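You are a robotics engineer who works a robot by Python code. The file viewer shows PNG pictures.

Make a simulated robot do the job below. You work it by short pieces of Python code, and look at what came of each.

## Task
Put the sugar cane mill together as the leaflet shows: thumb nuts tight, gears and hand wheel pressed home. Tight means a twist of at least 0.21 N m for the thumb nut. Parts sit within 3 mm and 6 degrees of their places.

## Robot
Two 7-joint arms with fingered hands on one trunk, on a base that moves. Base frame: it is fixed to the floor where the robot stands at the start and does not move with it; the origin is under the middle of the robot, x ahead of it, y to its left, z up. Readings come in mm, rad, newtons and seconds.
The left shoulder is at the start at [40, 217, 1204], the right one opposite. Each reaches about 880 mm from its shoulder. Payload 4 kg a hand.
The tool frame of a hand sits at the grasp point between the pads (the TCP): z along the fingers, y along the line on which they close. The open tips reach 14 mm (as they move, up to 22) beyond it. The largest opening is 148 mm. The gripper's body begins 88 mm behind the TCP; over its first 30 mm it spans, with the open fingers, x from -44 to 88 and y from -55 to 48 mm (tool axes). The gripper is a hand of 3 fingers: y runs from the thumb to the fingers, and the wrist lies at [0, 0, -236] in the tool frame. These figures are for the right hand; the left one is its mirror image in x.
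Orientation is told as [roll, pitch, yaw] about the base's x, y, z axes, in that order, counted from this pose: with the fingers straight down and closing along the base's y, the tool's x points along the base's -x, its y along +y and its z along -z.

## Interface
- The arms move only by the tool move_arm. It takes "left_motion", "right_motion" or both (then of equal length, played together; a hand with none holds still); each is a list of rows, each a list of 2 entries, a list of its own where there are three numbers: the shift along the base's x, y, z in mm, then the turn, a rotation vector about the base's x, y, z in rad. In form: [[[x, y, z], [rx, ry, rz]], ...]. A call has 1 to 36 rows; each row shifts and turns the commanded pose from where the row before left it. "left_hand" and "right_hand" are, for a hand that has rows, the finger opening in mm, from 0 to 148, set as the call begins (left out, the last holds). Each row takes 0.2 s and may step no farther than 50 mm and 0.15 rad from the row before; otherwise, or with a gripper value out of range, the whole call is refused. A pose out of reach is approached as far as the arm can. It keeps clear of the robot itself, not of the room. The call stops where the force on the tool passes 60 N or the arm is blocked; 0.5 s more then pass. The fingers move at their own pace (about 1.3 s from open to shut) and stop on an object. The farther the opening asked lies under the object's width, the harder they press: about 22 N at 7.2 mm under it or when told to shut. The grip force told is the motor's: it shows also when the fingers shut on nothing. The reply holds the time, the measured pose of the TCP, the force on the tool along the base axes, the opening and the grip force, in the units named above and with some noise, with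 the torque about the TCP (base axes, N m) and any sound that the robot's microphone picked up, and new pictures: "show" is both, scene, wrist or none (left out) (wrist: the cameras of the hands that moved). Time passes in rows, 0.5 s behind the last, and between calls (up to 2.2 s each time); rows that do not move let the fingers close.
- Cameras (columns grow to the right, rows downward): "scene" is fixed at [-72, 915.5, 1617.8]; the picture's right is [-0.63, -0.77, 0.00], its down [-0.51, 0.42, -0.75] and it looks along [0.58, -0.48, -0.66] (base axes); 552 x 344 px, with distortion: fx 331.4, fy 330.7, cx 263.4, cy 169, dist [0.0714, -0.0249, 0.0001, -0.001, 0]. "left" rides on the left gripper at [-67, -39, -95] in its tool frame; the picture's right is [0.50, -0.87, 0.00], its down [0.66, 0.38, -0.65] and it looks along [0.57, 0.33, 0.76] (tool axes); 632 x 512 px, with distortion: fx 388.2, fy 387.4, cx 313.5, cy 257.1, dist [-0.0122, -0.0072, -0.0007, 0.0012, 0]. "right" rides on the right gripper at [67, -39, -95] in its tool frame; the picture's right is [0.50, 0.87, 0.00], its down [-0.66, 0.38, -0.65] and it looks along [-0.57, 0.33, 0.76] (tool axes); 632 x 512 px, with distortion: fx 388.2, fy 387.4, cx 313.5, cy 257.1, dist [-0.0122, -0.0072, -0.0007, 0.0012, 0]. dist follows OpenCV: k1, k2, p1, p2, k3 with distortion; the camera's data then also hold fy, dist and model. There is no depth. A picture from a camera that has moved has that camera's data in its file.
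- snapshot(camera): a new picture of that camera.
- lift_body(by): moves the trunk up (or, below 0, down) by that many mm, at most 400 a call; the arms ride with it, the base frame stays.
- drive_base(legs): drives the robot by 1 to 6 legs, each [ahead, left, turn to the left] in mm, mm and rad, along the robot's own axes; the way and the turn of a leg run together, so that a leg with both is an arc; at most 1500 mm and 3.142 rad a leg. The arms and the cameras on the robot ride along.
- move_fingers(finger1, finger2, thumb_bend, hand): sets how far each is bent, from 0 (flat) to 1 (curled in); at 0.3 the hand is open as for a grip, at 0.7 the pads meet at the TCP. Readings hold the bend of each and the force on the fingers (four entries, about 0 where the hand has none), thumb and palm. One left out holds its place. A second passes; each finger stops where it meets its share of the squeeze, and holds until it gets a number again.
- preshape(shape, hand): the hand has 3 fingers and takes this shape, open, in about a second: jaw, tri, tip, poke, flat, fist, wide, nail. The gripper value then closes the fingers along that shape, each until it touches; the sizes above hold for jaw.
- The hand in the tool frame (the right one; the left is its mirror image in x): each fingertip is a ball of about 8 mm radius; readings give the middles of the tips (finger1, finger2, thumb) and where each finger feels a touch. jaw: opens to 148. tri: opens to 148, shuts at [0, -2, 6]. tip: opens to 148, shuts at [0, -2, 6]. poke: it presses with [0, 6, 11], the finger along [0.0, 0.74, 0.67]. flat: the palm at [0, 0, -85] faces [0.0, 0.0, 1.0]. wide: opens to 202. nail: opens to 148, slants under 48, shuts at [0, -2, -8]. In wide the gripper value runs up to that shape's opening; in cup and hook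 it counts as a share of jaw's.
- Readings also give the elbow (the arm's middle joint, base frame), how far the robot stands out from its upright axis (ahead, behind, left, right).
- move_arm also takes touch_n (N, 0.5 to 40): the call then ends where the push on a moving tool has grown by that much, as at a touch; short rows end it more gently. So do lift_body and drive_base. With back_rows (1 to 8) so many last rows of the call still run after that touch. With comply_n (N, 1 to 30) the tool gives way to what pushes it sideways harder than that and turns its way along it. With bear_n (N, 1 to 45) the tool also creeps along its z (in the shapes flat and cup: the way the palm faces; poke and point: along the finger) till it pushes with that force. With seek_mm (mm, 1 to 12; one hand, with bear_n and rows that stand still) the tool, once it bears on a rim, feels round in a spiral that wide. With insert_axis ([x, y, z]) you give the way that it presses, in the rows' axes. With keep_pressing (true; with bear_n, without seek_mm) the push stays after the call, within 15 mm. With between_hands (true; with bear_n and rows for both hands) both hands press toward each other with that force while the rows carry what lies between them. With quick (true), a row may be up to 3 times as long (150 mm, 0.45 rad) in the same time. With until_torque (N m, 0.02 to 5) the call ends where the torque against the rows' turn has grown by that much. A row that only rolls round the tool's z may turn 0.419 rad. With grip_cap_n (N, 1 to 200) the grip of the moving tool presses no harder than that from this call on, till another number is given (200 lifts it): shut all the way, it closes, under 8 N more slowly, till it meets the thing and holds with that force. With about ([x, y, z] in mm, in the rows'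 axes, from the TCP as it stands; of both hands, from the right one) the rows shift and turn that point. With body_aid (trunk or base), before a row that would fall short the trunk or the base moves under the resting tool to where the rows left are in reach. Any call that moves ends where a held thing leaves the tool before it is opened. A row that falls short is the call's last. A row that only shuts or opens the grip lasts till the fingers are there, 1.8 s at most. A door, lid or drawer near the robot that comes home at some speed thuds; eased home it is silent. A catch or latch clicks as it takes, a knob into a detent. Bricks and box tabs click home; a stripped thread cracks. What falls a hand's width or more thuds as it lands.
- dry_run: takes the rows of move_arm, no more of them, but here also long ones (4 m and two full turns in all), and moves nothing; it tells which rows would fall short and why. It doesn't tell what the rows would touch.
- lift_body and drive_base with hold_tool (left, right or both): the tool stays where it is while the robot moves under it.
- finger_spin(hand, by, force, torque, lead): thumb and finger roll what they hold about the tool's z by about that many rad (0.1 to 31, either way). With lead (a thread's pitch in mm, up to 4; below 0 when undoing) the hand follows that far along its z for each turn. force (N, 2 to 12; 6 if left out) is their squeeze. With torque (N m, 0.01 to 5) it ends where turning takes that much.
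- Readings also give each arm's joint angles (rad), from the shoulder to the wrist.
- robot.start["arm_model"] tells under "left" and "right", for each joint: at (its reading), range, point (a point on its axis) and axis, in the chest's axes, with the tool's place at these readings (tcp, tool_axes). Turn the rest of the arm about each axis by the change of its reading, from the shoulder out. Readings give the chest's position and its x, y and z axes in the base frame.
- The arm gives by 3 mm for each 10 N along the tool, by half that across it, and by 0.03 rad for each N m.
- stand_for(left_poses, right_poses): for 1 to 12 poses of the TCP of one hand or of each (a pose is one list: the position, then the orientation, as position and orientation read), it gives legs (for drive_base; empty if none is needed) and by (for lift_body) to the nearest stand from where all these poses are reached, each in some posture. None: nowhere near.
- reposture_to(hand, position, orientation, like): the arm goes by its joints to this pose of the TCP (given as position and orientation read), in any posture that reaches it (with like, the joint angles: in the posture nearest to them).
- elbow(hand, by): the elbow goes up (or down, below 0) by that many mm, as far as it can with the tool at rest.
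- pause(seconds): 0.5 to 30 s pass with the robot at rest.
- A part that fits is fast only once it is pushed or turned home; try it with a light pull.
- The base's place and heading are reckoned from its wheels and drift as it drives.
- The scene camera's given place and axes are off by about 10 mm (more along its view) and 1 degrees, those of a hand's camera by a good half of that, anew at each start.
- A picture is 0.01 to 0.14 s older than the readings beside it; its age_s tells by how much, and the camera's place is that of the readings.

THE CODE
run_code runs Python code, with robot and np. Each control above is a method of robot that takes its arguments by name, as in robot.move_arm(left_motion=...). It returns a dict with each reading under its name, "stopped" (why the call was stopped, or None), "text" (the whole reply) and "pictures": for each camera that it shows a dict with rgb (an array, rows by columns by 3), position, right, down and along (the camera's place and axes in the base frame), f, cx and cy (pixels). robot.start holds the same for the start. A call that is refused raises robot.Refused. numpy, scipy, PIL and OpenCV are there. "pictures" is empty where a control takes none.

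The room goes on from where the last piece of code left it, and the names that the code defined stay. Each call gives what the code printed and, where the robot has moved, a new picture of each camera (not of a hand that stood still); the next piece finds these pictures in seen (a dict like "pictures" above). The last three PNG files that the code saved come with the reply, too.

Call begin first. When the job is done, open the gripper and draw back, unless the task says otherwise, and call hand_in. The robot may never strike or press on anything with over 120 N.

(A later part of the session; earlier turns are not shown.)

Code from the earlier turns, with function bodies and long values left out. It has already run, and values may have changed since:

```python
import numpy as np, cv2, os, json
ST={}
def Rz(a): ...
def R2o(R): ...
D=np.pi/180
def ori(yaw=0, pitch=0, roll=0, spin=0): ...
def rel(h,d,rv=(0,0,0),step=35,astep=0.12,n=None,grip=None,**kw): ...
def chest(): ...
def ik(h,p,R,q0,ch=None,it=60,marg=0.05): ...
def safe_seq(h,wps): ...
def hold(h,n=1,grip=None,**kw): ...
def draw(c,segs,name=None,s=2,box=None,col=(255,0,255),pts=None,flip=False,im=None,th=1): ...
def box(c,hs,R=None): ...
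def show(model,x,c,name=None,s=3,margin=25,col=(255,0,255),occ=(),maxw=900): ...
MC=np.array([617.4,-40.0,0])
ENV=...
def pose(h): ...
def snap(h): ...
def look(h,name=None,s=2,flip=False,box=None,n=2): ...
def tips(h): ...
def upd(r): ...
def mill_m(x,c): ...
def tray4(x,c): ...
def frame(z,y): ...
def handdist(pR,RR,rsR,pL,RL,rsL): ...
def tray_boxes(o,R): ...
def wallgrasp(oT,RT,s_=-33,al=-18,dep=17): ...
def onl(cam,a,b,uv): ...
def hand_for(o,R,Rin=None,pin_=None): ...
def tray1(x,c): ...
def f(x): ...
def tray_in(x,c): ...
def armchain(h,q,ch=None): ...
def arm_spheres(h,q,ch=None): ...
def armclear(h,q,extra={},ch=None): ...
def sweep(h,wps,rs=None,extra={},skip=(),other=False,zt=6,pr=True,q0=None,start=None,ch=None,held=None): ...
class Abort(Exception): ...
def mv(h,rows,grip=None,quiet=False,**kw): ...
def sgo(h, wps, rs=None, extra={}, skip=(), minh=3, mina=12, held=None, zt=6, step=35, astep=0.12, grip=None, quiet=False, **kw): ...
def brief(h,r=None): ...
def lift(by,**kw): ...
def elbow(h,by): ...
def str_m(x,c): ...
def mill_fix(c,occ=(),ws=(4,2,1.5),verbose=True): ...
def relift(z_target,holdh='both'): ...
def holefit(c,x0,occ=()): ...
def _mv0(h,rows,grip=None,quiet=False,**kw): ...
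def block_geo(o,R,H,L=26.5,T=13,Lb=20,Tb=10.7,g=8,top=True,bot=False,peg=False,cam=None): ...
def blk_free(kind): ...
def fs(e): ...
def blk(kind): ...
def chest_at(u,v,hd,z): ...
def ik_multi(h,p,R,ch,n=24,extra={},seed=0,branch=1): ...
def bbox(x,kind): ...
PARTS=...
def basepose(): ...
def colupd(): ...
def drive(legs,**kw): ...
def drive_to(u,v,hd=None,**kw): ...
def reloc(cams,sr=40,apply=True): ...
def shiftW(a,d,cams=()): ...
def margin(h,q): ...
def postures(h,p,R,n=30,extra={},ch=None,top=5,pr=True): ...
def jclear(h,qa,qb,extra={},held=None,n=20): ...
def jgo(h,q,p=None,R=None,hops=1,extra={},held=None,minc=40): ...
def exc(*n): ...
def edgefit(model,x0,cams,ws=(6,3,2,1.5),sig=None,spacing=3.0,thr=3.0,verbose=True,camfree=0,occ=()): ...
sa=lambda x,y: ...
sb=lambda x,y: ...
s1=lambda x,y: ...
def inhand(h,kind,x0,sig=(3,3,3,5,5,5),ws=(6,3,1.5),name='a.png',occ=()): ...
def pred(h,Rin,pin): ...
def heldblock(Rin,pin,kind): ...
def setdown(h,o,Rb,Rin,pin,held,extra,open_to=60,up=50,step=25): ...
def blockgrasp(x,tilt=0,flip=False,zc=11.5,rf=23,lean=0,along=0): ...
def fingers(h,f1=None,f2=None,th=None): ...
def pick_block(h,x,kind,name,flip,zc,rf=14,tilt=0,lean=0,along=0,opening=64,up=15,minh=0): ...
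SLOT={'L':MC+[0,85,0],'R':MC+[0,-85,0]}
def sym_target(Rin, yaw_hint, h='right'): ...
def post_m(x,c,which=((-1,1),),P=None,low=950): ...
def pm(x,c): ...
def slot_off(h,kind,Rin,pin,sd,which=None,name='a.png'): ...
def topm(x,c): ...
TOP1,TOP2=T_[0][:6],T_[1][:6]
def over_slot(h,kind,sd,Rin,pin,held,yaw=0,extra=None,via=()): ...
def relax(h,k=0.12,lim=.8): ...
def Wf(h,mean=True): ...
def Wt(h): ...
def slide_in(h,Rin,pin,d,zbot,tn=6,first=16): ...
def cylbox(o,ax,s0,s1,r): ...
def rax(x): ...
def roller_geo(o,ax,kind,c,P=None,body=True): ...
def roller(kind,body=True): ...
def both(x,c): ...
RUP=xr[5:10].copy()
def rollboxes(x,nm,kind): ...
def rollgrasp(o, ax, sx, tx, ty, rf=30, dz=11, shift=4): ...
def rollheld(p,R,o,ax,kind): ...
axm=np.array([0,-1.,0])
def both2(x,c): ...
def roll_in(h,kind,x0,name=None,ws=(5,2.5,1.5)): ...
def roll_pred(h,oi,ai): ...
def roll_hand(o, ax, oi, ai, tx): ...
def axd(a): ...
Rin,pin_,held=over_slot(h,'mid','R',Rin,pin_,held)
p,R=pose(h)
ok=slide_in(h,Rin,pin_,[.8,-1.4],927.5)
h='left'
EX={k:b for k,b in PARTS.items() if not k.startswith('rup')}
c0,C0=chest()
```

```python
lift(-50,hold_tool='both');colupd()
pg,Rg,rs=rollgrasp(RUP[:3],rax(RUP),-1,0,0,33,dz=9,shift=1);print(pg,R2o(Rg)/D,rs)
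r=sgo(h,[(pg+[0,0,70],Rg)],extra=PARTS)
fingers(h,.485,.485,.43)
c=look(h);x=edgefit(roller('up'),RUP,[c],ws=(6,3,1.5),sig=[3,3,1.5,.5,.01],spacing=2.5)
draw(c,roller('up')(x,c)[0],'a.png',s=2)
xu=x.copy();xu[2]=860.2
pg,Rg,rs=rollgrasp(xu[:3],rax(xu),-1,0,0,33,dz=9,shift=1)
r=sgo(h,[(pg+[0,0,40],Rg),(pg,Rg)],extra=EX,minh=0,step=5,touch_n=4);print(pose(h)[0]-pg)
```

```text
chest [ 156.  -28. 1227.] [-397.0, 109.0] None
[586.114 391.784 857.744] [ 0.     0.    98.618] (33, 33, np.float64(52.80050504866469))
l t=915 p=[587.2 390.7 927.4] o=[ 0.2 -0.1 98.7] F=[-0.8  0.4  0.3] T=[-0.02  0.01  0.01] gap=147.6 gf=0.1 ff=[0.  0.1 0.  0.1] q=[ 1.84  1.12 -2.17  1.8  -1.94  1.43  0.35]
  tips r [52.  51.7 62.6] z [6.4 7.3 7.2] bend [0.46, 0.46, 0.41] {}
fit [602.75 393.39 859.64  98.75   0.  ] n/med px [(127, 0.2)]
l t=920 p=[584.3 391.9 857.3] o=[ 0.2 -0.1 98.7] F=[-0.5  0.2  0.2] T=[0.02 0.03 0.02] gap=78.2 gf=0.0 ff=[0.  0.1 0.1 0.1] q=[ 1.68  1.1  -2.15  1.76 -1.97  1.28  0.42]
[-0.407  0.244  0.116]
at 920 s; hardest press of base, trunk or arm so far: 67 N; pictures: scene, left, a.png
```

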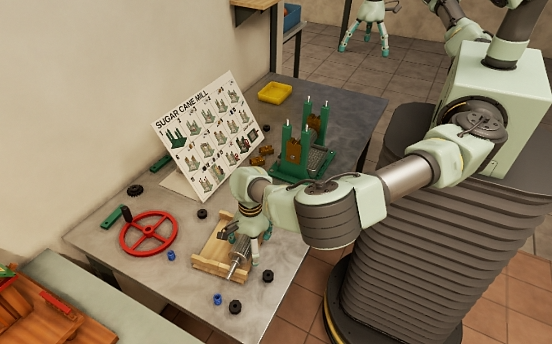

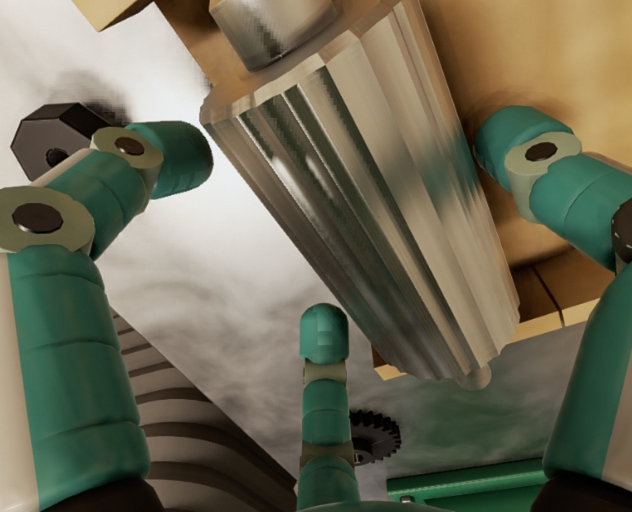

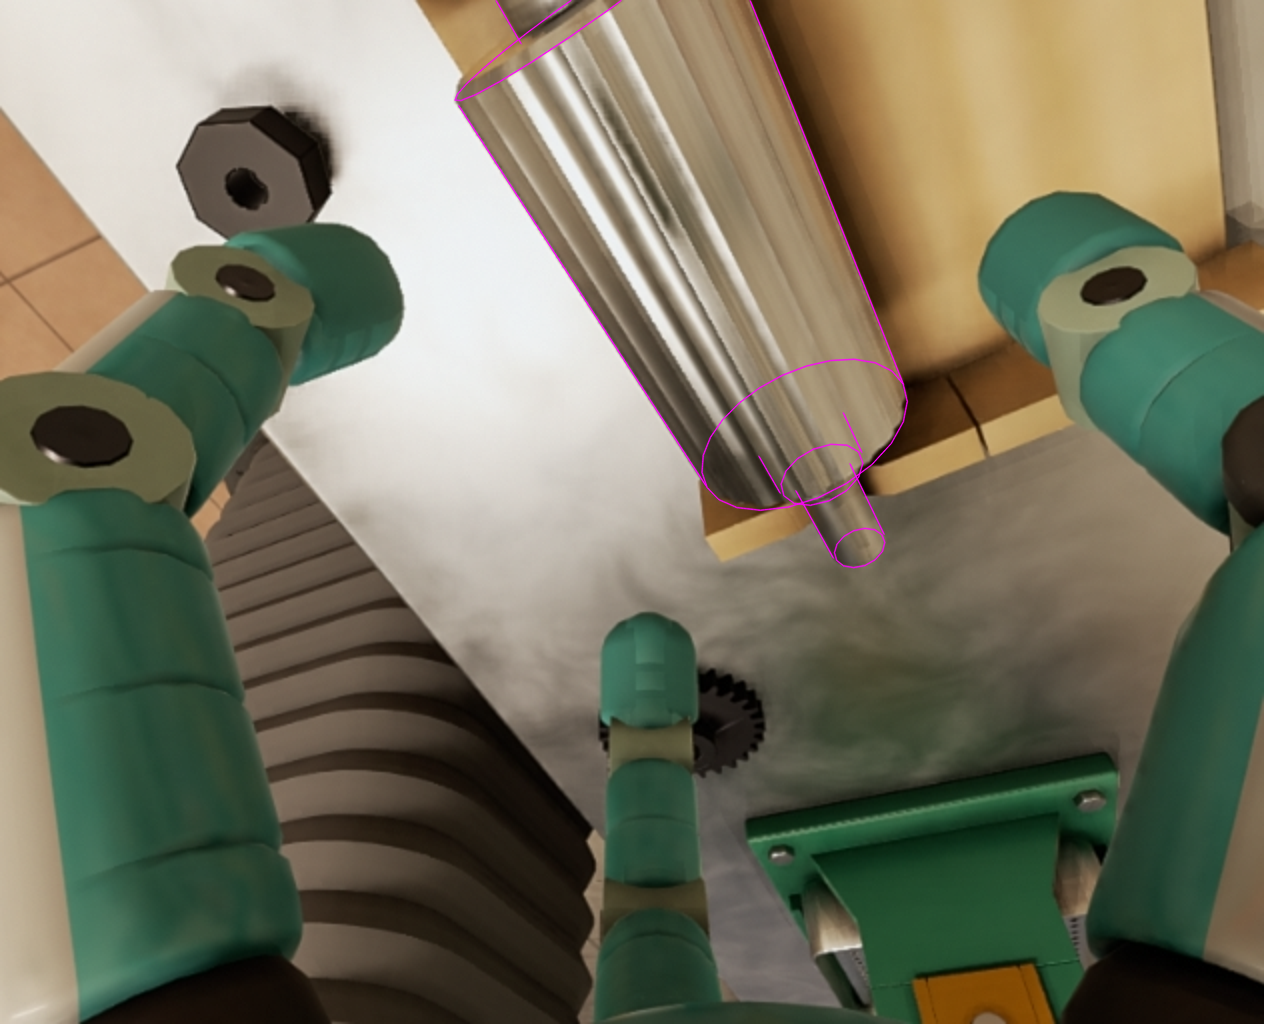

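```python
p,R=pose(h);rel(h,-R[:,1]*3,n=2,quiet=True)
fingers(h,.555,.555,.45)
fingers(h,.585,.585,.53);hold(h,2);tips(h)
r=rel(h,[0,0,15],step=2);hold(h,3);tips(h)
oi,ai,c,x=roll_in(h,'up',xu+[0,0,11,0,0],ws=(10,5,2.5,1.5),name='a.png')
upd(robot.pause(seconds=3));oi,ai,c,x=roll_in(h,'up',x)
```

```text
tips r [35.3 36.5 54. ] z [5.5 5.6 5.3] bend [0.55, 0.55, 0.45] {}
  tips r [32.  32.4 44.7] z [6.6 5.7 5.8] bend [0.57, 0.57, 0.51] {'left_touch': [[-27.9, 13.5, 6.4], [25.7, 13.9, 5.6], [0.4, -39.7, 4.1]]}
l t=924 p=[586.9 392.1 857.5] o=[ 0.1 -0.1 98.7] F=[ 2.9 -0.4  0.4] T=[0.05 0.01 0.  ] gap=53.5 gf=20.5 ff=[ 9.7  9.9 22.1  0.1] q=[ 1.68  1.09 -2.15  1.74 -1.97  1.28  0.41]
  tips r [32.  32.4 44.7] z [6.6 5.7 5.8] bend [0.57, 0.57, 0.51] {'left_touch': [[-27.3, 13.5, 5.1], [26.8, 12.6, 5.8], [0.8, -41.5, 3.9]]}
l t=926 p=[586.4 392.2 872.7] o=[ 0.   0.2 98.7] F=[ -1.3   0.2 -10.9] T=[-0.03  0.13 -0.03] gap=53.4 gf=22.2 ff=[11.1 11.2 22.1  0. ] q=[ 1.72  1.11 -2.14  1.77 -1.97  1.32  0.39]
l t=927 p=[586.4 392.2 872.7] o=[ 0.   0.2 98.7] F=[ 0.1 -0.8 -9.9] T=[-0.03  0.13  0.  ] gap=53.4 gf=22.2 ff=[11.1 11.3 22.1  0. ] q=[ 1.72  1.11 -2.14  1.77 -1.97  1.32  0.39]
  tips r [32.  32.4 44.7] z [6.6 5.7 5.8] bend [0.57, 0.57, 0.51] {'left_touch': [[-27.1, 13.3, 6.2], [26.0, 13.5, 6.0], [0.3, -40.2, 4.2]]}
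fit [603.07 392.82 867.55  98.14   0.84] n/med px [(79, 0.28)]
in hand [  1.9 -16.5   5.3] [-1.    -0.011 -0.017]
fit [603.1  392.88 867.53  98.1    1.09] n/med px [(83, 0.3)]
in hand [  1.8 -16.5   5.3] [-1.    -0.012 -0.022]
at 930 s; hardest press of base, trunk or arm so far: 67 N; pictures: scene, left, a.png
```

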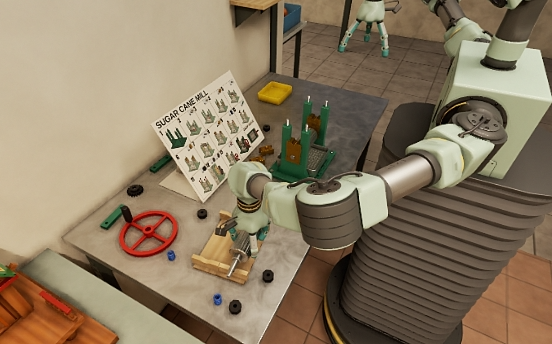

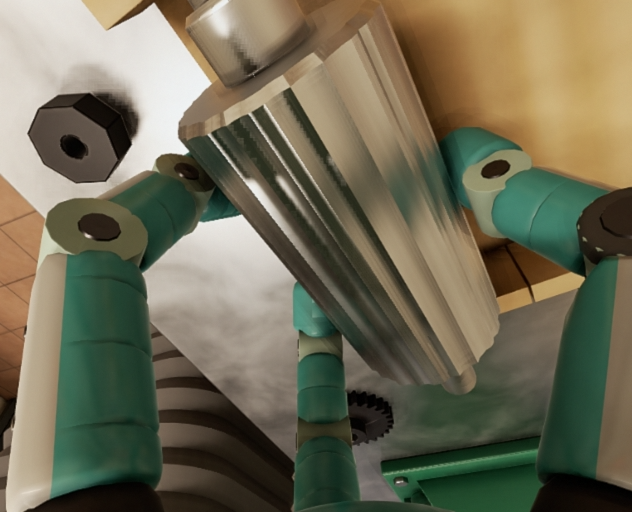

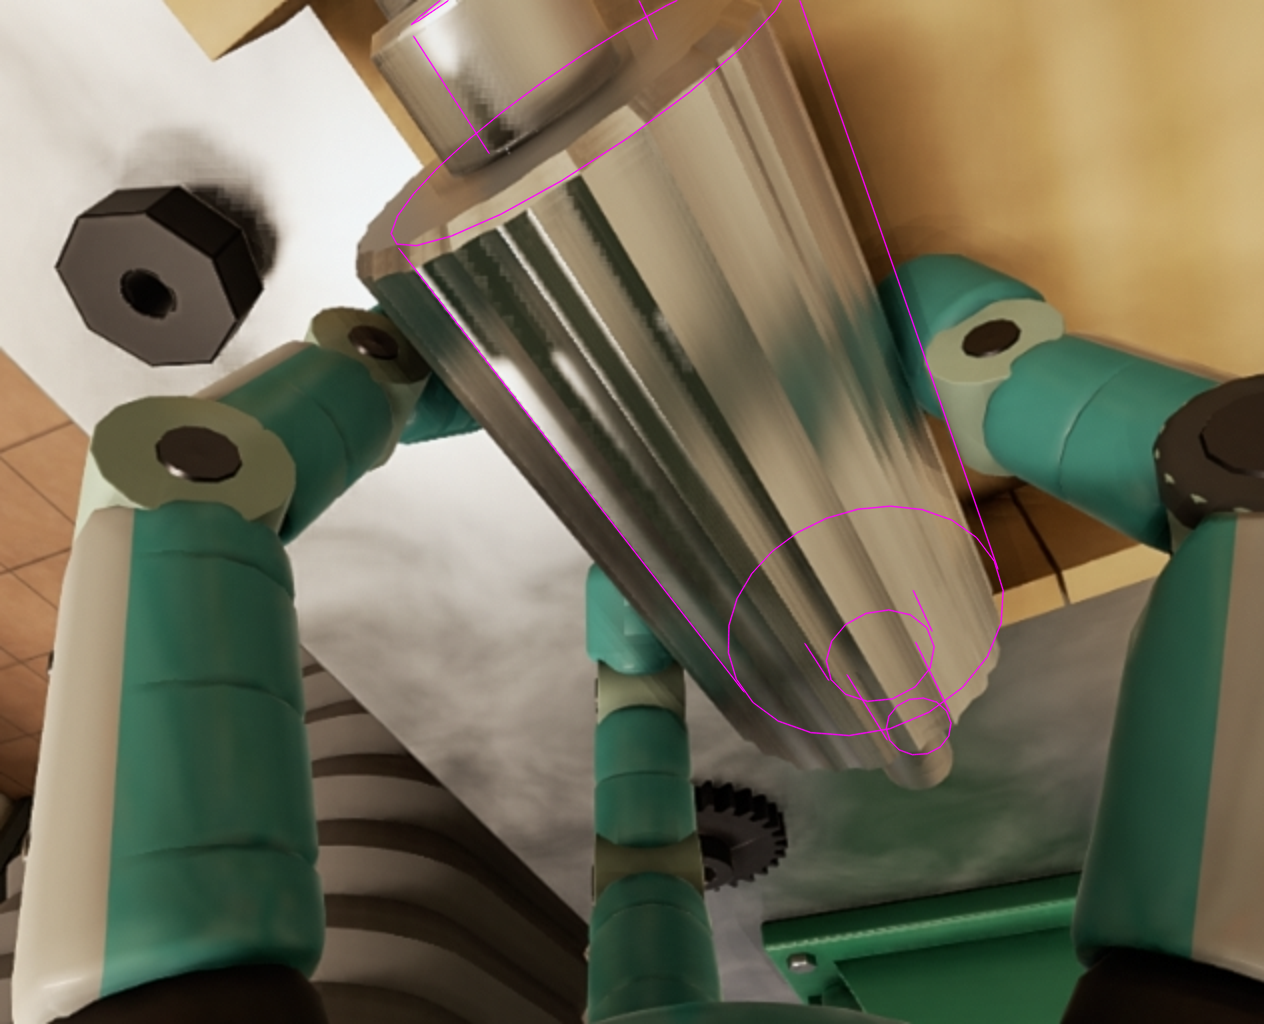

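```python
oi,ai,c,x=roll_in(h,'up',roll_pred(h,np.array([1,-13,-2.]),np.array([-1,0,0.])),ws=(8,4,2.5,1.5),name='a.png')
p,R=pose(h);heldR=rollheld(p,R,x[:3],rax(x),'up')
for k in[k for k in PARTS if k.startswith('rup')]: del PARTS[k]
wps=[(p+[0,0,70],R)]+[roll_hand(np.array(o,float),axd(a),oi,ai,0) for o,a in[((610,370,950),70),((620,300,950),0),((620,280,950),-50),((617.4,280,950),-90),((617.4,280,1110),-90),((617.4,-40,1110),-90)]]
sweep(h,wps,extra=PARTS,held=heldR,other=True);print(sweep.q,safe_seq(h,wps))
```

```text
fit [599.6  393.14 874.05  98.66   0.52] n/med px [(116, 0.49)]
in hand [  1.1 -13.1  -1.2] [-1.    -0.002 -0.012]
  hand (-3.7, 'supB', 'held', 0.0) arm (106.9, 'house', 8) other 496 
  hand (52.3, 'supB', 'held', 0.5) arm (106.9, 'house', 8) other 495 
  hand (53.0, 'supB', 'held', 0.2) arm (112.8, 'house', 8) other 483 
  hand (53.0, 'supB', 'held', 0.0) arm (147.0, 'house', 8) other 473 
  hand (53.0, 'supB', 'held', 0.0) arm (167.3, 'house', 8) other 466 
  hand (53.0, 'supB', 'held', 0.0) arm (173.0, 'house', 8) other 442 
  hand (29.8, 'stud-11', 'held', 0.66) arm (181.6, 'house', 8) other 132 
[ 2.109  0.079 -1.965  1.495 -1.462  1.58  -2.41 ] every row is in reach
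at 930 s; hardest press of base, trunk or arm so far: 67 N; pictures: scene, a.png
```

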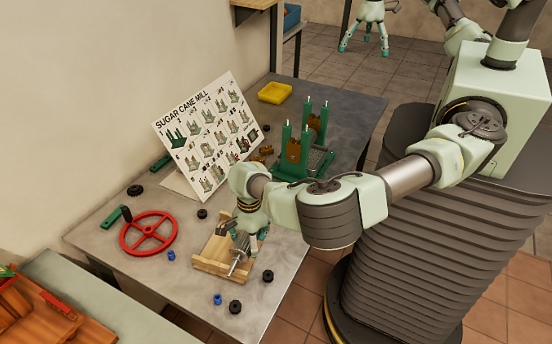

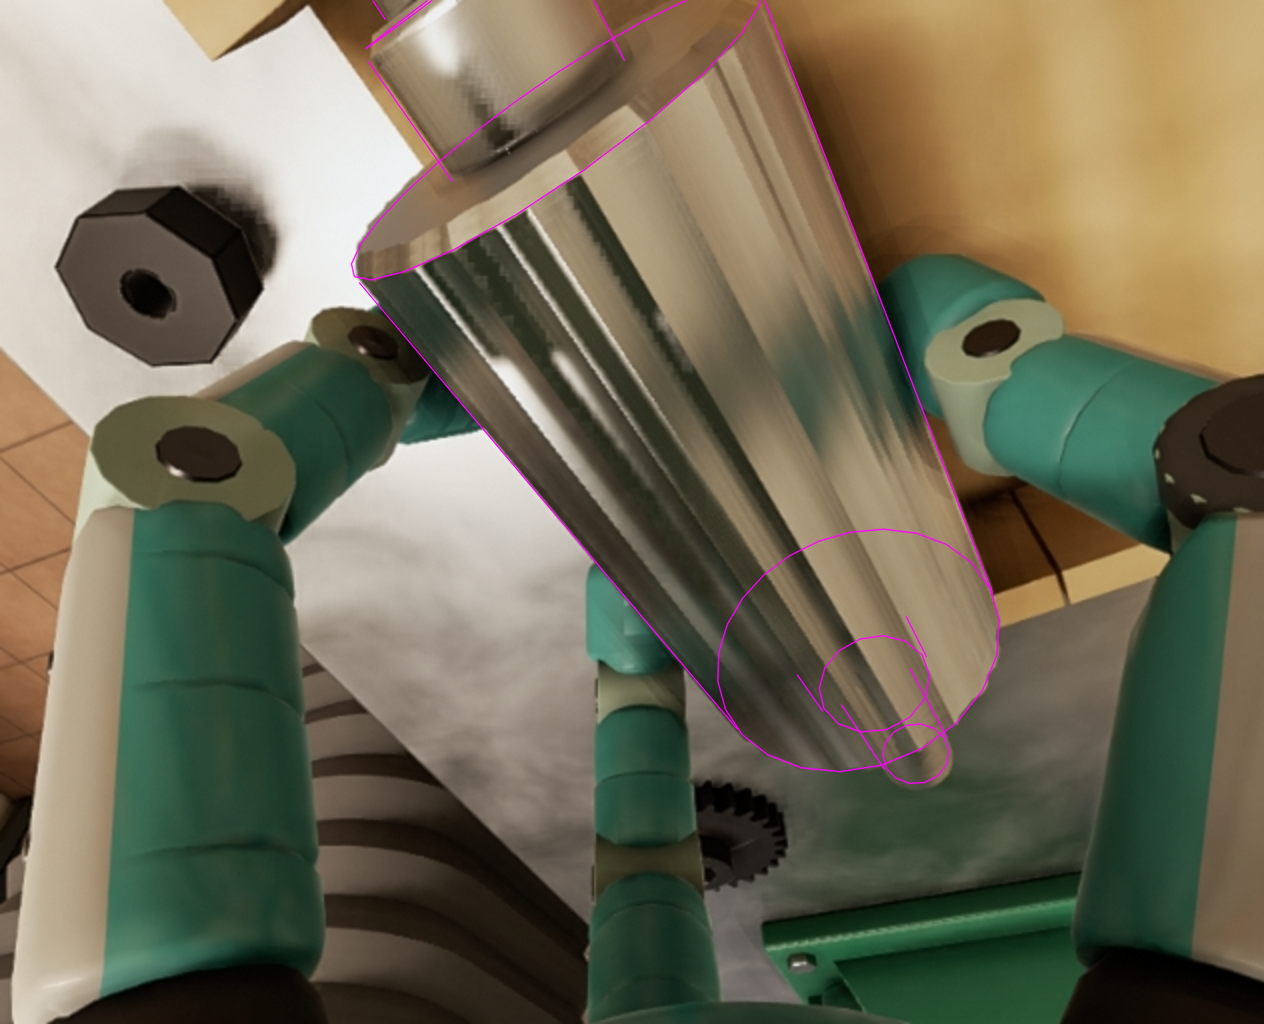

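```python
r=sgo(h,wps[:1],step=8,quiet=True,extra=PARTS)
r=sgo(h,wps[1:5],step=15,astep=.07,extra=PARTS,held=heldR);hold(h,2,quiet=True)
oi,ai,c,x=roll_in(h,'up',roll_pred(h,oi,ai))
r=sgo(h,[roll_hand(np.array(o,float),axm,oi,ai,0) for o in[(617.4,280,1110),(617.4,-40,1110)]],step=18,extra=PARTS,held=heldR)
r=sgo(h,[roll_hand(np.array([617.4,-40.5,1008.]),axm,oi,ai,0)],step=6,extra=PARTS,held=heldR,touch_n=5,skip=('rlo',));hold(h,2,quiet=True)
oi,ai,c,x=roll_in(h,'up',roll_pred(h,oi,ai))
occ=roller('up')(x,c)[1]
xm=edgefit(mill_m,[*MC,0],[c],ws=(5,3,1.5),sig=[3,3,3,.3],occ=occ,spacing=1.5)
draw(c,roller('up')(x,c)[0]+mill_m(xm,c)[0],'a.png',s=2);
```

```text
l t=943 p=[630.6 279.  948.6] o=[ -0.1   0.3 -89.8] F=[  0.7  -0.2 -11.1] T=[ 0.04 -0.14 -0.01] gap=53.2 gf=22.2 ff=[11.3 11.3 22.2  0.1] q=[ 1.93  0.82 -2.22  1.8  -1.8   1.36 -2.68]
fit [617.32 280.08 950.02 -89.78  -0.44] n/med px [(110, 0.4)]
in hand [  1.5 -13.1  -1.4] [-1.    -0.001  0.002]
l t=950 p=[ 630.4  -41.5 1108.7] o=[ -0.3   0.1 -90.2] F=[ 0.3 -0.  -9.8] T=[-0.05 -0.14  0.01] gap=53.2 gf=22.0 ff=[11.2 11.2 22.1  0. ] q=[ 2.07  0.11 -1.9   1.52 -1.54  1.62 -2.4 ]
l t=955 p=[ 630.4  -41.8 1006.6] o=[  0.1  -0.1 -89.9] F=[ -0.4   0.2 -10.3] T=[ 0.02 -0.09 -0.02] gap=53.2 gf=22.1 ff=[11.2 11.3 22.3  0. ] q=[ 1.89  0.1  -1.96  1.6  -1.66  1.44 -2.21]
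fit [ 617.29  -40.35 1008.17  -89.96   -0.13] n/med px [(117, 0.46)]
in hand [  1.4 -13.1  -1.6] [-1.    -0.002  0.002]
fit [617.75 -39.62  -0.22   0.08] n/med px [(98, 0.22)]
at 955 s; hardest press of base, trunk or arm so far: 67 N; pictures: scene, left, a.png
```

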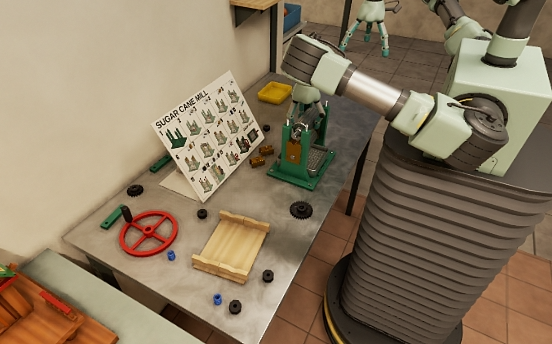

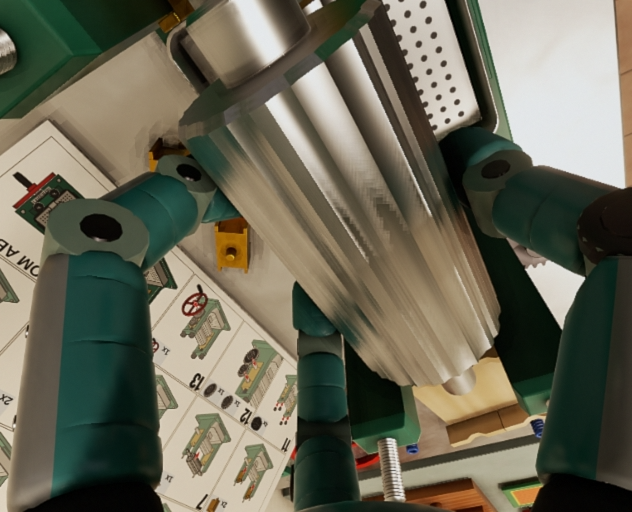

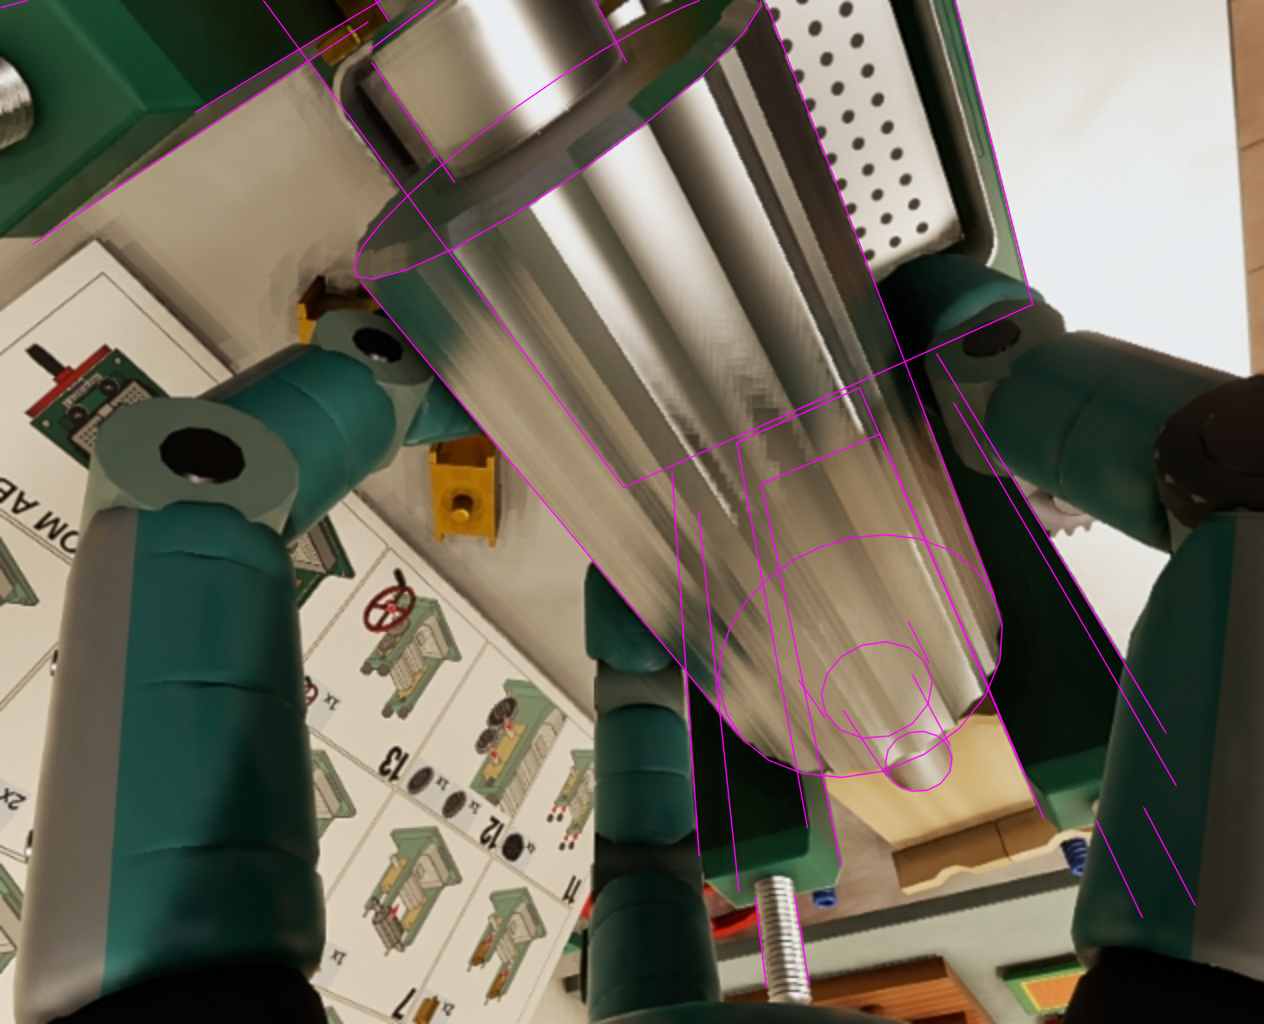

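```python
p,R=pose(h);sweep(h,[(p+[0.4,.7,-29],R)],rs=(46,46,58),skip=('rlo',))
rel(h,[.4,.6,-6],n=3,quiet=True)
r=rel(h,[0,0,-26],step=1.5,touch_n=7);hold(h,3);print(roll_pred(h,oi,ai),Wf(h))
```

```text
hand (7.9, 'stud-1-1', 'cam', 1.0) arm (111.5, 'stud1-1', 22)  
l t=960 p=[630.8 -40.9 981.7] o=[ -0.2  -0.1 -89.8] F=[ 0.5 -0.6 -7.1] T=[-0.02 -0.09  0.05] gap=53.0 gf=22.9 ff=[11.5 11.6 22.2  0. ] q=[ 1.85  0.1  -1.99  1.6  -1.69  1.41 -2.19]
  STOPPED: stopped in row 17 (left hand): the force on the tool changed by as much as was asked; the commanded pose now l
l t=961 p=[630.8 -40.9 981.7] o=[ -0.1  -0.2 -89.8] F=[ 0.9 -0.3 -8.2] T=[-0.03 -0.12  0.01] gap=53.0 gf=23.0 ff=[11.6 11.7 22.3  0. ] q=[ 1.85  0.1  -1.99  1.6  -1.69  1.4  -2.18]
[617.691 -39.474 983.353 -89.938   0.071] [ 0.67  -0.574 -7.19 ]
at 961 s; hardest press of base, trunk or arm so far: 67 N; pictures: scene, left
```

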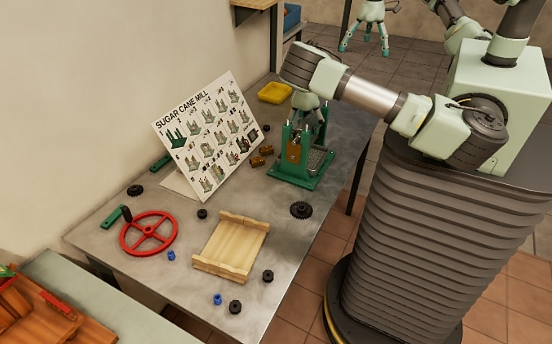

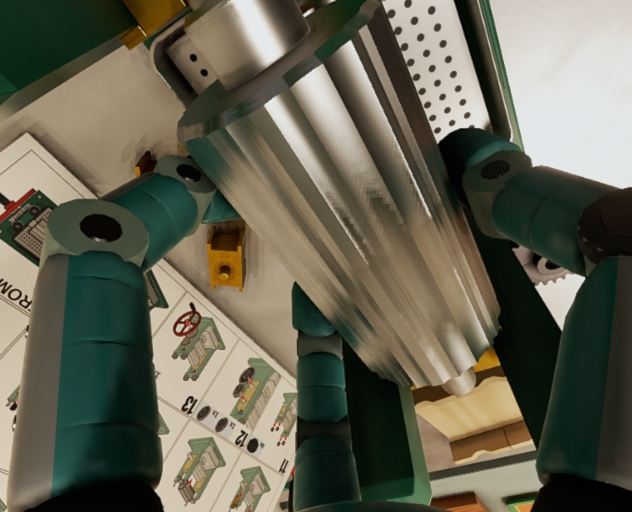

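```python
rel(h,[0,0,-2.5],n=2,quiet=True);hold(h,3);print(roll_pred(h,oi,ai))
fingers(h,.49,.49,.435);brief(h)
r=rel(h,[0,0,30],step=5,touch_n=5)
if not r['stopped']: r=sgo(h,[(pose(h)[0]+[0,0,130],None)],step=12,extra=PARTS)
c=look(h);x0=np.array([617.4,-40,983,-90,0]);occ=roller('up')(x0,c)[1]
dm=mill_fix(c,occ=occ)
x=edgefit(roller('up'),x0,[c],ws=(4,2,1.5),sig=[3,3,3,2,2],spacing=2,occ=mill_m([*MC,0],c)[1])
draw(c,roller('up')(x,c)[0],'a.png',s=3,box=(130,0,450,330))
ENV.update(rollboxes(np.array([617.4,-40,983,-90,0]),'rup','up'))
```

```text
l t=962 p=[630.8 -40.9 979.2] o=[ -0.1  -0.2 -89.9] F=[-0.4 -0.1 -2.5] T=[-0.03 -0.05 -0.01] gap=53.1 gf=22.2 ff=[10.7 10.5 21.6  0. ] q=[ 1.85  0.1  -1.99  1.6  -1.69  1.4  -2.19]
[617.693 -39.46  980.853 -89.995   0.071]
  tips r [47.3 46.4 59.1] z [5.9 5.8 5.9] bend [0.49, 0.49, 0.44] {}
l t=963 p=[630.8 -40.9 979.2] o=[ -0.2  -0.1 -89.8] F=[-0.1  0.  -0.1] T=[ 0.03  0.01 -0.05] gap=77.5 gf=0.1 ff=[0.1 0.  0.  0. ] q=[ 1.84  0.1  -1.99  1.6  -1.69  1.4  -2.19]
l t=965 p=[ 630.6  -40.6 1009.2] o=[ -0.2  -0.1 -89.9] F=[ 0.1 -0.4  1. ] T=[ 0.03 -0.01 -0.01] gap=76.1 gf=0.1 ff=[0.  0.  0.  0.1] q=[ 1.9   0.11 -1.96  1.6  -1.65  1.45 -2.22]
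l t=968 p=[ 630.4  -40.6 1139.3] o=[ -0.2  -0.1 -89.9] F=[ 0.2  0.2 -0.8] T=[ 0.01 -0.01  0.01] gap=76.1 gf=0.1 ff=[0. 0. 0. 0.] q=[ 2.11  0.11 -1.88  1.48 -1.52  1.68 -2.44]
fit [618.45 -38.78  -1.64  -0.12] n/med px [(177, 0.19)]
fit [617.15 -40.3  984.83 -89.58   0.25] n/med px [(166, 0.35)]
at 968 s; hardest press of base, trunk or arm so far: 67 N; pictures: scene, left, a.png
```

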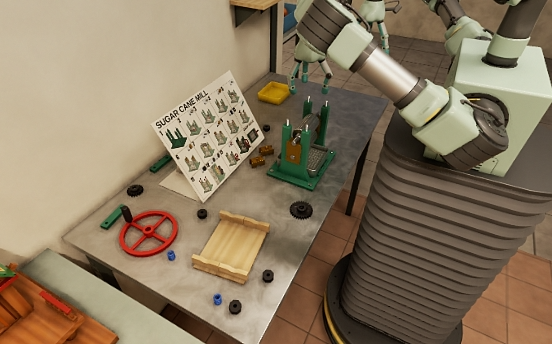

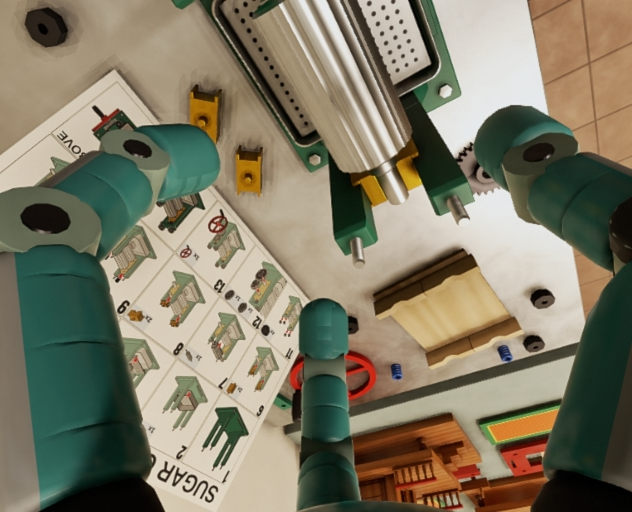

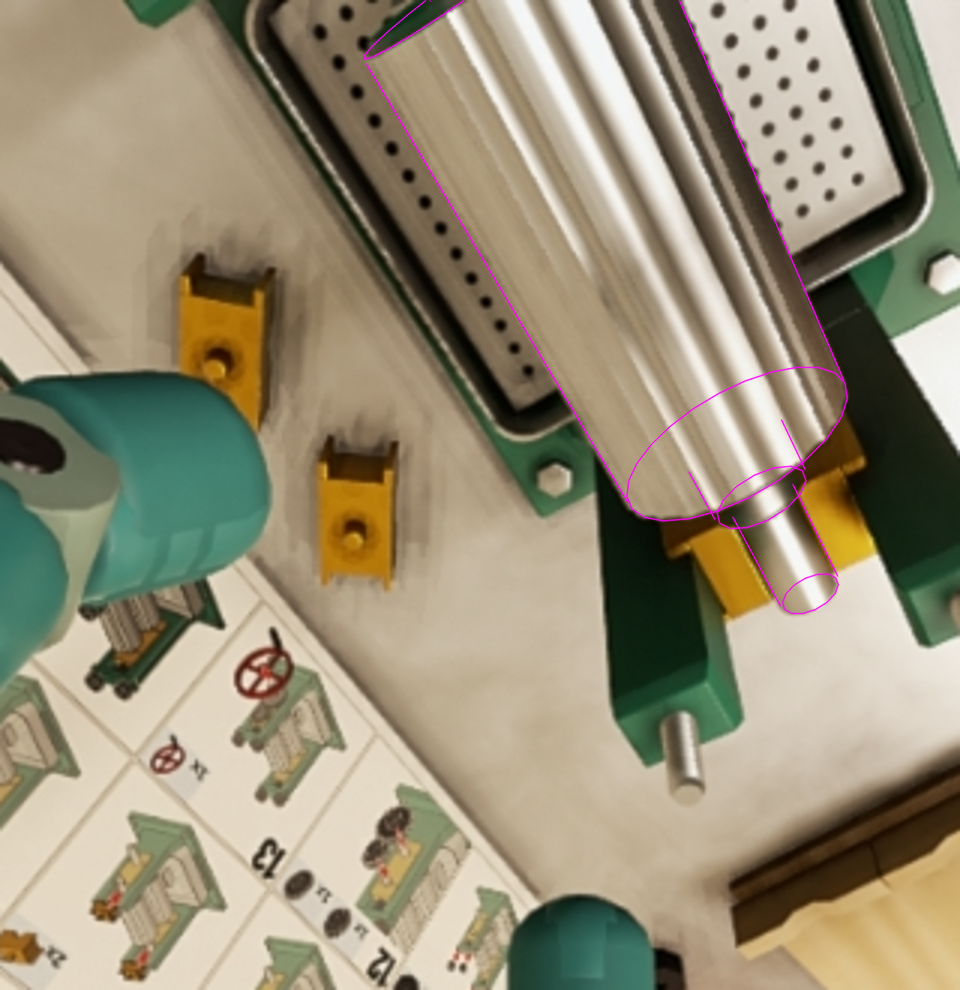

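```python
sgo('left',[([580,150,1160],ori(-10)),([560,260,1160],ori(90)),([540,340,1160],ori(170))],grip=148,extra=PARTS)
lift(100,hold_tool='both');colupd()
for X,nm in((TOP1,'top1'),(TOP2,'top2')):
  for fl in(False,True):
    for hh in('right','left'):
        p,R,rs=blockgrasp(X,0,fl,14,14);y_=(R2o(R)/D)[2];print(nm,fl,hh,p.round(),round(y_))
        y0=10 if hh=='right' else 170;y1=y_%360 if hh=='right' and y_<-40 else y_
        if hh=='left': y1=y_ if y_>-60 else y_+360
        w=[([700,-200 if hh=='right' else 200,1150],ori((y0+y1)/2)),(p+[0,0,280],R),(p,R)]
        sweep(hh,w[:2],rs=(38,38,38),extra=exc(nm),pr=False);q=sweep.q
        sweep(hh,w[2:],rs=(38,38,38),extra=exc(nm),q0=q,start=w[1]);print('   ',sweep.q.round(2))
```

```text
l t=978 p=[ 540.1  340.  1159.5] o=[  0.6   0.1 170. ] F=[ 0.2 -0.1  0. ] T=[ 0.05 -0.02 -0.01] gap=145.9 gf=0.0 ff=[0.1 0.  0.  0.1] q=[ 2.45  1.08 -2.15  1.94 -1.8   2.    1.46]
chest [ 155.  -29. 1326.] [-497.0, 9.0] None
top1 False right [758. -25. 841.] 49
  hand (-10.5, 'top2', 'f2', 1.0) arm (25.0, 'stud1-1', 14)  ikerr 4
    [ 1.16 -0.23 -1.67  0.19 -2.04  1.39  0.82]
top1 False left [758. -25. 841.] 49
  hand (-10.5, 'top2', 'f1', 1.0) arm (15.6, 'stud11', 16)  ikerr 15
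    [ 1.24 -0.22 -2.11  0.36 -1.6   1.28 -0.52]
top1 True right [780. -44. 841.] -131
  hand (-6.2, 'leaf', 'f1', 1.0) arm (23.5, 'stud1-1', 15)  ikerr 21
    [ 1.24 -0.11 -2.    0.42 -1.7   1.29 -2.2 ]
top1 True left [780. -44. 841.] -131
  hand (-6.2, 'leaf', 'f2', 1.0) arm (31.2, 'stud11', 16)  ikerr 36
    [ 1.31 -0.24 -2.33  0.43 -1.3   1.18  2.68]
top2 False right [756.  51. 841.] 55
  hand (1.3, 'plate', 'f1', 1.0) arm (12.5, 'stud11', 22)  ikerr 31
    [ 1.23 -0.24 -1.98  0.43 -1.77  1.31  1.  ]
top2 False left [756.  51. 841.] 55
  hand (1.3, 'plate', 'f2', 1.0) arm (25.7, 'stud11', 17)  
    [ 1.26 -0.06 -2.06  0.49 -1.65  1.27 -0.44]
top2 True right [779.  34. 841.] -125
  hand (-10.9, 'top1', 'f2', 1.0) arm (32.2, 'stud11', 22)  ikerr 41
    [ 1.32 -0.26 -2.38  0.43 -1.23  1.17 -2.2 ]
top2 True left [779.  34. 841.] -125
  hand (-10.9, 'top1', 'f1', 1.0) arm (24.4, 'stud11', 17)  ikerr 20
    [ 1.24 -0.11 -2.02  0.4  -1.66  1.29  2.65]
at 980 s; hardest press of base, trunk or arm so far: 67 N; pictures: scene, left
```

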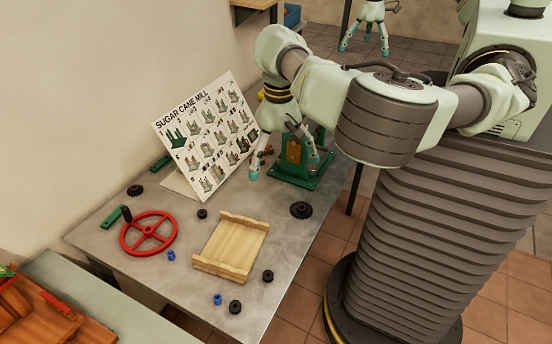

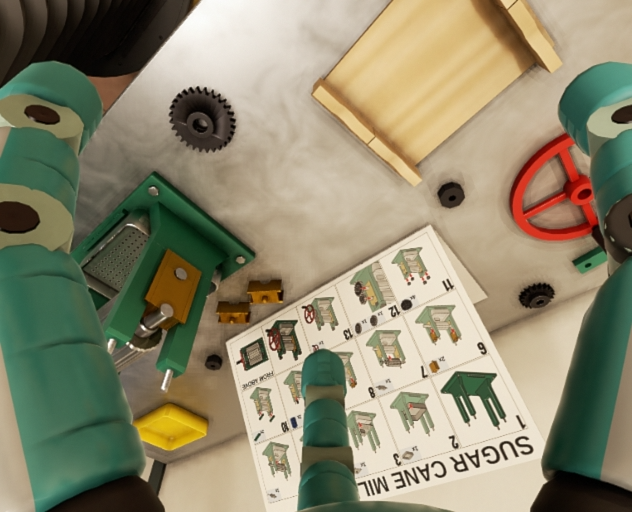

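```python
c0,C0=chest();print(c0,basepose())
qL=np.array(ST['left_joint angles'])
def trial(v0,z0,targets,u0=254):
    ch=(np.array([u0,v0-8,z0],float),Rz(-90*D));start=(np.array([u0+371,v0-391,z0-150.]),ori(80));q0,e1,e2=ik('left',*start,qL,ch)
    old=ENV['column'];ENV['column']=box([u0,v0,(z0-125)/2],[205,165,(z0-125)/2],Rz(-90*D))
    for nm,(p,yaw) in targets.items():
        p=np.array(p,float);w=[([700,v0-150,1130],ori((80+yaw)/2)),([p[0],p[1],1130],ori(yaw)),(p,ori(yaw))]
        a=sweep('left',w,rs=(30,30,30),q0=q0,start=start,ch=ch,pr=False);q=sweep.q;e=ik('left',p,ori(yaw),q,ch,it=3,marg=0)[1]
        print('%-7s arm %.0f err %.0f'%(nm,a[1],e),q.round(2),'elbow',armchain('left',q,ch)[0][3].round())
    ENV['column']=old
TG={'top2':([756,51,841],55),'top1':([758,-25,841],49),'slotL':([617,60,1020],180),'slotR':([617,-110,1020],180),'spr1':([773,513,843],180),'spr2':([586,555,843],180),'bar1':([1022,480,835],180),'bar2':([1078,218,835],180),'nut1':([790,349,838],180),'nut2':([506,441,838],180),'nut3':([537,552,838],180),'nut4':([842,-172,838],90),'gearS':([1053,367,838],180),'wheel':([891,479,838],180),'gearB':([524,178,838],180)}
for v0 in(300,150): print(v0);trial(v0,1230,TG)
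```

```text
[ 155.439  -28.928 1325.9  ] (np.float64(148.62549535756517), np.float64(-30.94599416709954), np.float64(1.6190962871043852))
300
top2    arm 40 err 0 [ 1.76  1.73 -2.3   2.08 -2.25  1.32  1.02] elbow [ 833.  287. 1206.]
top1    arm 58 err 0 [ 1.21  1.51 -1.73  1.89 -2.12  1.29  0.92] elbow [ 831.  210. 1210.]
slotL   arm 80 err 14 [ 0.17  1.27  0.17  2.51 -2.57  2.69  2.98] elbow [ 819.  209. 1136.]
slotR   arm 94 err 0 [ 1.07  1.13 -0.83  2.04 -2.6   2.47  3.  ] elbow [ 789.   91. 1164.]
spr1    arm 66 err 123 [ 2.08  2.57 -1.66  1.   -2.86  2.32  0.76] elbow [ 693.  508. 1088.]
spr2    arm 62 err 103 [ 0.94  2.57 -2.57  2.32 -2.18  0.52  2.73] elbow [ 681.  512. 1385.]
bar1    arm 28 err 0 [ 2.16  2.37 -1.61  0.78 -2.73  1.87  0.98] elbow [ 745.  455. 1096.]
bar2    arm -40 err 0 [ 2.5   1.92 -2.44  0.62 -2.25  1.63  1.5 ] elbow [ 818.  302. 1133.]
nut1    arm 66 err 0 [ 1.15  2.36 -2.28  2.14 -2.1   0.68  2.82] elbow [ 741.  487. 1312.]
nut2    arm 54 err 63 [2.3  2.54 1.55 2.51 0.86 2.86 3.  ] elbow [ 652.  493. 1020.]
nut3    arm 57 err 77 [2.17 2.41 1.51 2.51 0.87 2.86 3.  ] elbow [ 689.  498. 1067.]
nut4    arm 56 err 0 [ 0.89  1.09 -0.96  1.04 -2.34  1.7   0.93] elbow [ 780.   96. 1125.]
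gearS   arm -3 err 0 [ 2.28  2.22 -1.8   0.81 -2.71  1.87  1.2 ] elbow [ 777.  402. 1097.]
wheel   arm 66 err 49 [ 2.14  2.57 -1.64  1.19 -2.86  2.19  1.  ] elbow [ 693.  499. 1074.]
gearB   arm 26 err 88 [ 2.09  2.31 -2.57  2.51 -2.56  1.73  3.  ] elbow [ 751.  445. 1094.]
150
top2    arm 40 err 0 [ 2.13  2.48 -2.24  2.29 -2.76  2.02  0.22] elbow [ 712.  327. 1070.]
top1    arm 58 err 0 [ 2.13  2.15 -2.4   2.2  -2.57  1.78  0.5 ] elbow [ 785.  250. 1116.]
slotL   arm 109 err 71 [ 1.91  2.2  -1.58  2.51 -2.19  2.41  2.62] elbow [ 782.  284. 1168.]
slotR   arm 54 err 3 [ 0.31  1.25  0.02  2.51 -2.62  2.71  3.  ] elbow [ 816.   43. 1134.]
spr1    arm 6 err 71 [ 1.92  2.54 -1.21  0.03 -2.7   1.8   0.1 ] elbow [ 698.  378. 1144.]
spr2    arm 109 err 176 [ 0.95  2.57 -2.57  1.97 -1.56  0.64  1.97] elbow [ 681.  363. 1384.]
bar1    arm 45 err 53 [ 2.04  2.21 -1.17  0.03 -2.82  1.59  0.52] elbow [ 778.  286. 1153.]
bar2    arm -46 err 0 [ 2.36  2.07 -1.84  0.46 -2.67  1.75  1.08] elbow [ 803.  206. 1120.]
nut1    arm -45 err 112 [ 2.09  2.57 -1.7   1.13 -2.86  2.32  0.9 ] elbow [ 693.  356. 1085.]
nut2    arm 109 err 106 [2.13 2.5  1.48 2.51 0.83 2.86 3.  ] elbow [ 662.  371. 1068.]
nut3    arm 109 err 164 [2.02 2.53 1.51 2.36 0.84 2.86 3.  ] elbow [ 653.  392. 1095.]
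nut4    arm 56 err 0 [ 1.22  1.54 -1.75  1.62 -1.95  1.23  1.32] elbow [ 833.   70. 1213.]
gearS   arm -21 err 16 [ 2.19  2.19 -1.39  0.32 -2.86  1.73  0.76] elbow [ 783.  262. 1128.]
wheel   arm 96 err 31 [ 2.06  2.57 -1.31  0.6  -2.86  1.94  0.51] elbow [ 692.  366. 1101.]
gearB   arm 67 err 88 [ 1.42  2.57 -2.57  2.51 -2.53  0.98  3.  ] elbow [ 681.  404. 1249.]
at 980 s; hardest press of base, trunk or arm so far: 67 N; pictures: none, as the robot has not moved
```

```python
qR=np.array(ST['right_joint angles'])
def trialF(u0,v0,z0,targets,hh,hd=0):
    ch=(np.array([u0+7,v0,z0],float),Rz(hd*D));y0=170 if hh=='left' else 10;s=1 if hh=='left' else -1
    start=(np.array([u0+380,v0+s*330,z0-150.]),ori(y0));q0,e1,e2=ik(hh,*start,qL if hh=='left' else qR,ch)
    old=ENV['column'];ENV['column']=box([u0,v0,(z0-125)/2],[205,165,(z0-125)/2],Rz(hd*D))
    for nm,(p,yaw) in targets.items():
        p=np.array(p,float);w=[([p[0],p[1],1130],ori((y0+yaw)/2)),([p[0],p[1],1130],ori(yaw)),(p,ori(yaw))]
        a=sweep(hh,w,rs=(30,30,30),q0=q0,start=start,ch=ch,pr=False);q=sweep.q;e=ik(hh,p,ori(yaw),q,ch,it=3,marg=0)[1]
        print('  %s %-7s arm %.0f err %.0f'%(hh[0],nm,a[1],e),q.round(2),'elbow',armchain(hh,q,ch)[0][3].round())
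    ENV['column']=old
for v0,z0 in((70,1320),(70,1260),(0,1320)):
    print(v0,z0)
    trialF(200,v0,z0,{k:TG[k] for k in('top2','top1','slotR','spr1','nut1','nut2')},'left')
    trialF(200,v0,z0,{k:TG[k] for k in('top2','top1','nut4','gearB')},'right')
```

```text
70 1320
  l top2    arm 15 err 0 [ 1.31 -0.09 -2.08  0.82 -1.76  1.22 -0.01] elbow [ 589.  228. 1214.]
  l top1    arm 15 err 2 [ 1.18 -0.4  -2.03  0.25 -1.75  1.35 -0.41] elbow [ 539.  117. 1185.]
  l slotR   arm 15 err 0 [ 1.66 -0.29 -1.92  1.32 -1.8   1.46  2.71] elbow [ 584.  153. 1343.]
  l spr1    arm 15 err 0 [ 1.27  0.65 -2.01  0.69 -1.54  1.18  1.24] elbow [ 533.  483. 1220.]
  l nut1    arm 15 err 0 [ 1.31  0.47 -2.01  0.92 -1.73  1.16  1.71] elbow [ 566.  426. 1223.]
  l nut2    arm -6 err 0 [ 1.45  1.13 -2.4   2.04 -2.43  0.94  2.51] elbow [ 413.  606. 1279.]
  r top2    arm 29 err 0 [ 1.2   0.06 -1.75  0.94 -2.17  1.42  1.16] elbow [ 583. -140. 1184.]
  r top1    arm 20 err 0 [ 1.2   0.25 -1.73  1.09 -2.19  1.41  1.23] elbow [ 578. -209. 1186.]
  r nut4    arm 44 err 2 [ 1.19  0.12 -1.7   0.19 -1.87  1.37 -0.31] elbow [ 581. -162. 1181.]
  r gearB   arm 27 err 0 [ 1.3  -0.18 -2.13  1.59 -2.24  1.28 -0.  ] elbow [ 581.  -58. 1211.]
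70 1260
  l top2    arm 12 err 0 [ 1.44 -0.03 -2.06  1.01 -1.77  1.29  0.06] elbow [ 602.  249. 1201.]
  l top1    arm 12 err 0 [ 1.38 -0.27 -2.06  0.66 -1.72  1.37 -0.18] elbow [ 579.  162. 1182.]
  l slotR   arm 12 err 0 [ 1.79 -0.28 -1.87  1.34 -1.71  1.52  2.67] elbow [ 580.  157. 1328.]
  l spr1    arm 12 err 0 [ 1.43  0.74 -2.05  0.91 -1.62  1.24  1.34] elbow [ 525.  512. 1208.]
  l nut1    arm 12 err 0 [ 1.44  0.54 -2.04  1.1  -1.76  1.24  1.77] elbow [ 566.  449. 1207.]
  l nut2    arm -6 err 0 [ 1.66  1.22 -2.44  2.18 -2.36  1.09  2.39] elbow [ 388.  621. 1252.]
  r top2    arm 12 err 0 [ 1.31  0.12 -1.75  1.11 -2.16  1.52  1.2 ] elbow [ 595. -161. 1161.]
  r top1    arm 14 err 0 [ 1.3   0.3  -1.73  1.24 -2.18  1.51  1.26] elbow [ 587. -228. 1163.]
  r nut4    arm 56 err 0 [ 1.32  0.32 -1.75  0.67 -1.94  1.45 -0.06] elbow [ 586. -235. 1166.]
  r gearB   arm 17 err 0 [ 1.4  -0.15 -2.04  1.72 -2.21  1.38 -0.  ] elbow [ 593.  -67. 1189.]
0 1320
  l top2    arm 40 err 0 [ 1.35  0.1  -2.09  1.02 -1.8   1.16  0.03] elbow [ 597.  225. 1226.]
  l top1    arm 33 err 0 [ 1.3  -0.11 -2.08  0.78 -1.75  1.23 -0.14] elbow [ 586.  149. 1212.]
  l slotR   arm 83 err 0 [ 1.68 -0.09 -1.92  1.58 -1.86  1.43  2.79] elbow [ 603.  152. 1352.]
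  l spr1    arm 83 err 6 [ 1.17  0.55 -1.97  0.2  -1.4   1.31  0.79] elbow [ 539.  382. 1186.]
  l nut1    arm 83 err 0 [ 1.29  0.54 -2.01  0.81 -1.65  1.16  1.5 ] elbow [ 554.  379. 1220.]
  l nut2    arm 60 err 0 [ 1.57  1.23 -2.54  1.91 -2.22  0.79  2.26] elbow [ 381.  553. 1297.]
  r top2    arm 30 err 0 [ 1.18 -0.16 -1.76  0.66 -2.13  1.42  1.09] elbow [ 570. -129. 1181.]
  r top1    arm 20 err 0 [ 1.2   0.07 -1.74  0.94 -2.18  1.42  1.25] elbow [ 582. -215. 1183.]
  r nut4    arm 56 err 3 [ 1.19  0.01 -1.71  0.19 -1.9   1.38 -0.2 ] elbow [ 581. -192. 1181.]
  r gearB   arm 29 err 0 [ 1.27 -0.36 -2.12  1.33 -2.12  1.28 -0.11] elbow [ 556.  -65. 1208.]
at 980 s; hardest press of base, trunk or arm so far: 67 N; pictures: none, as the robot has not moved
```

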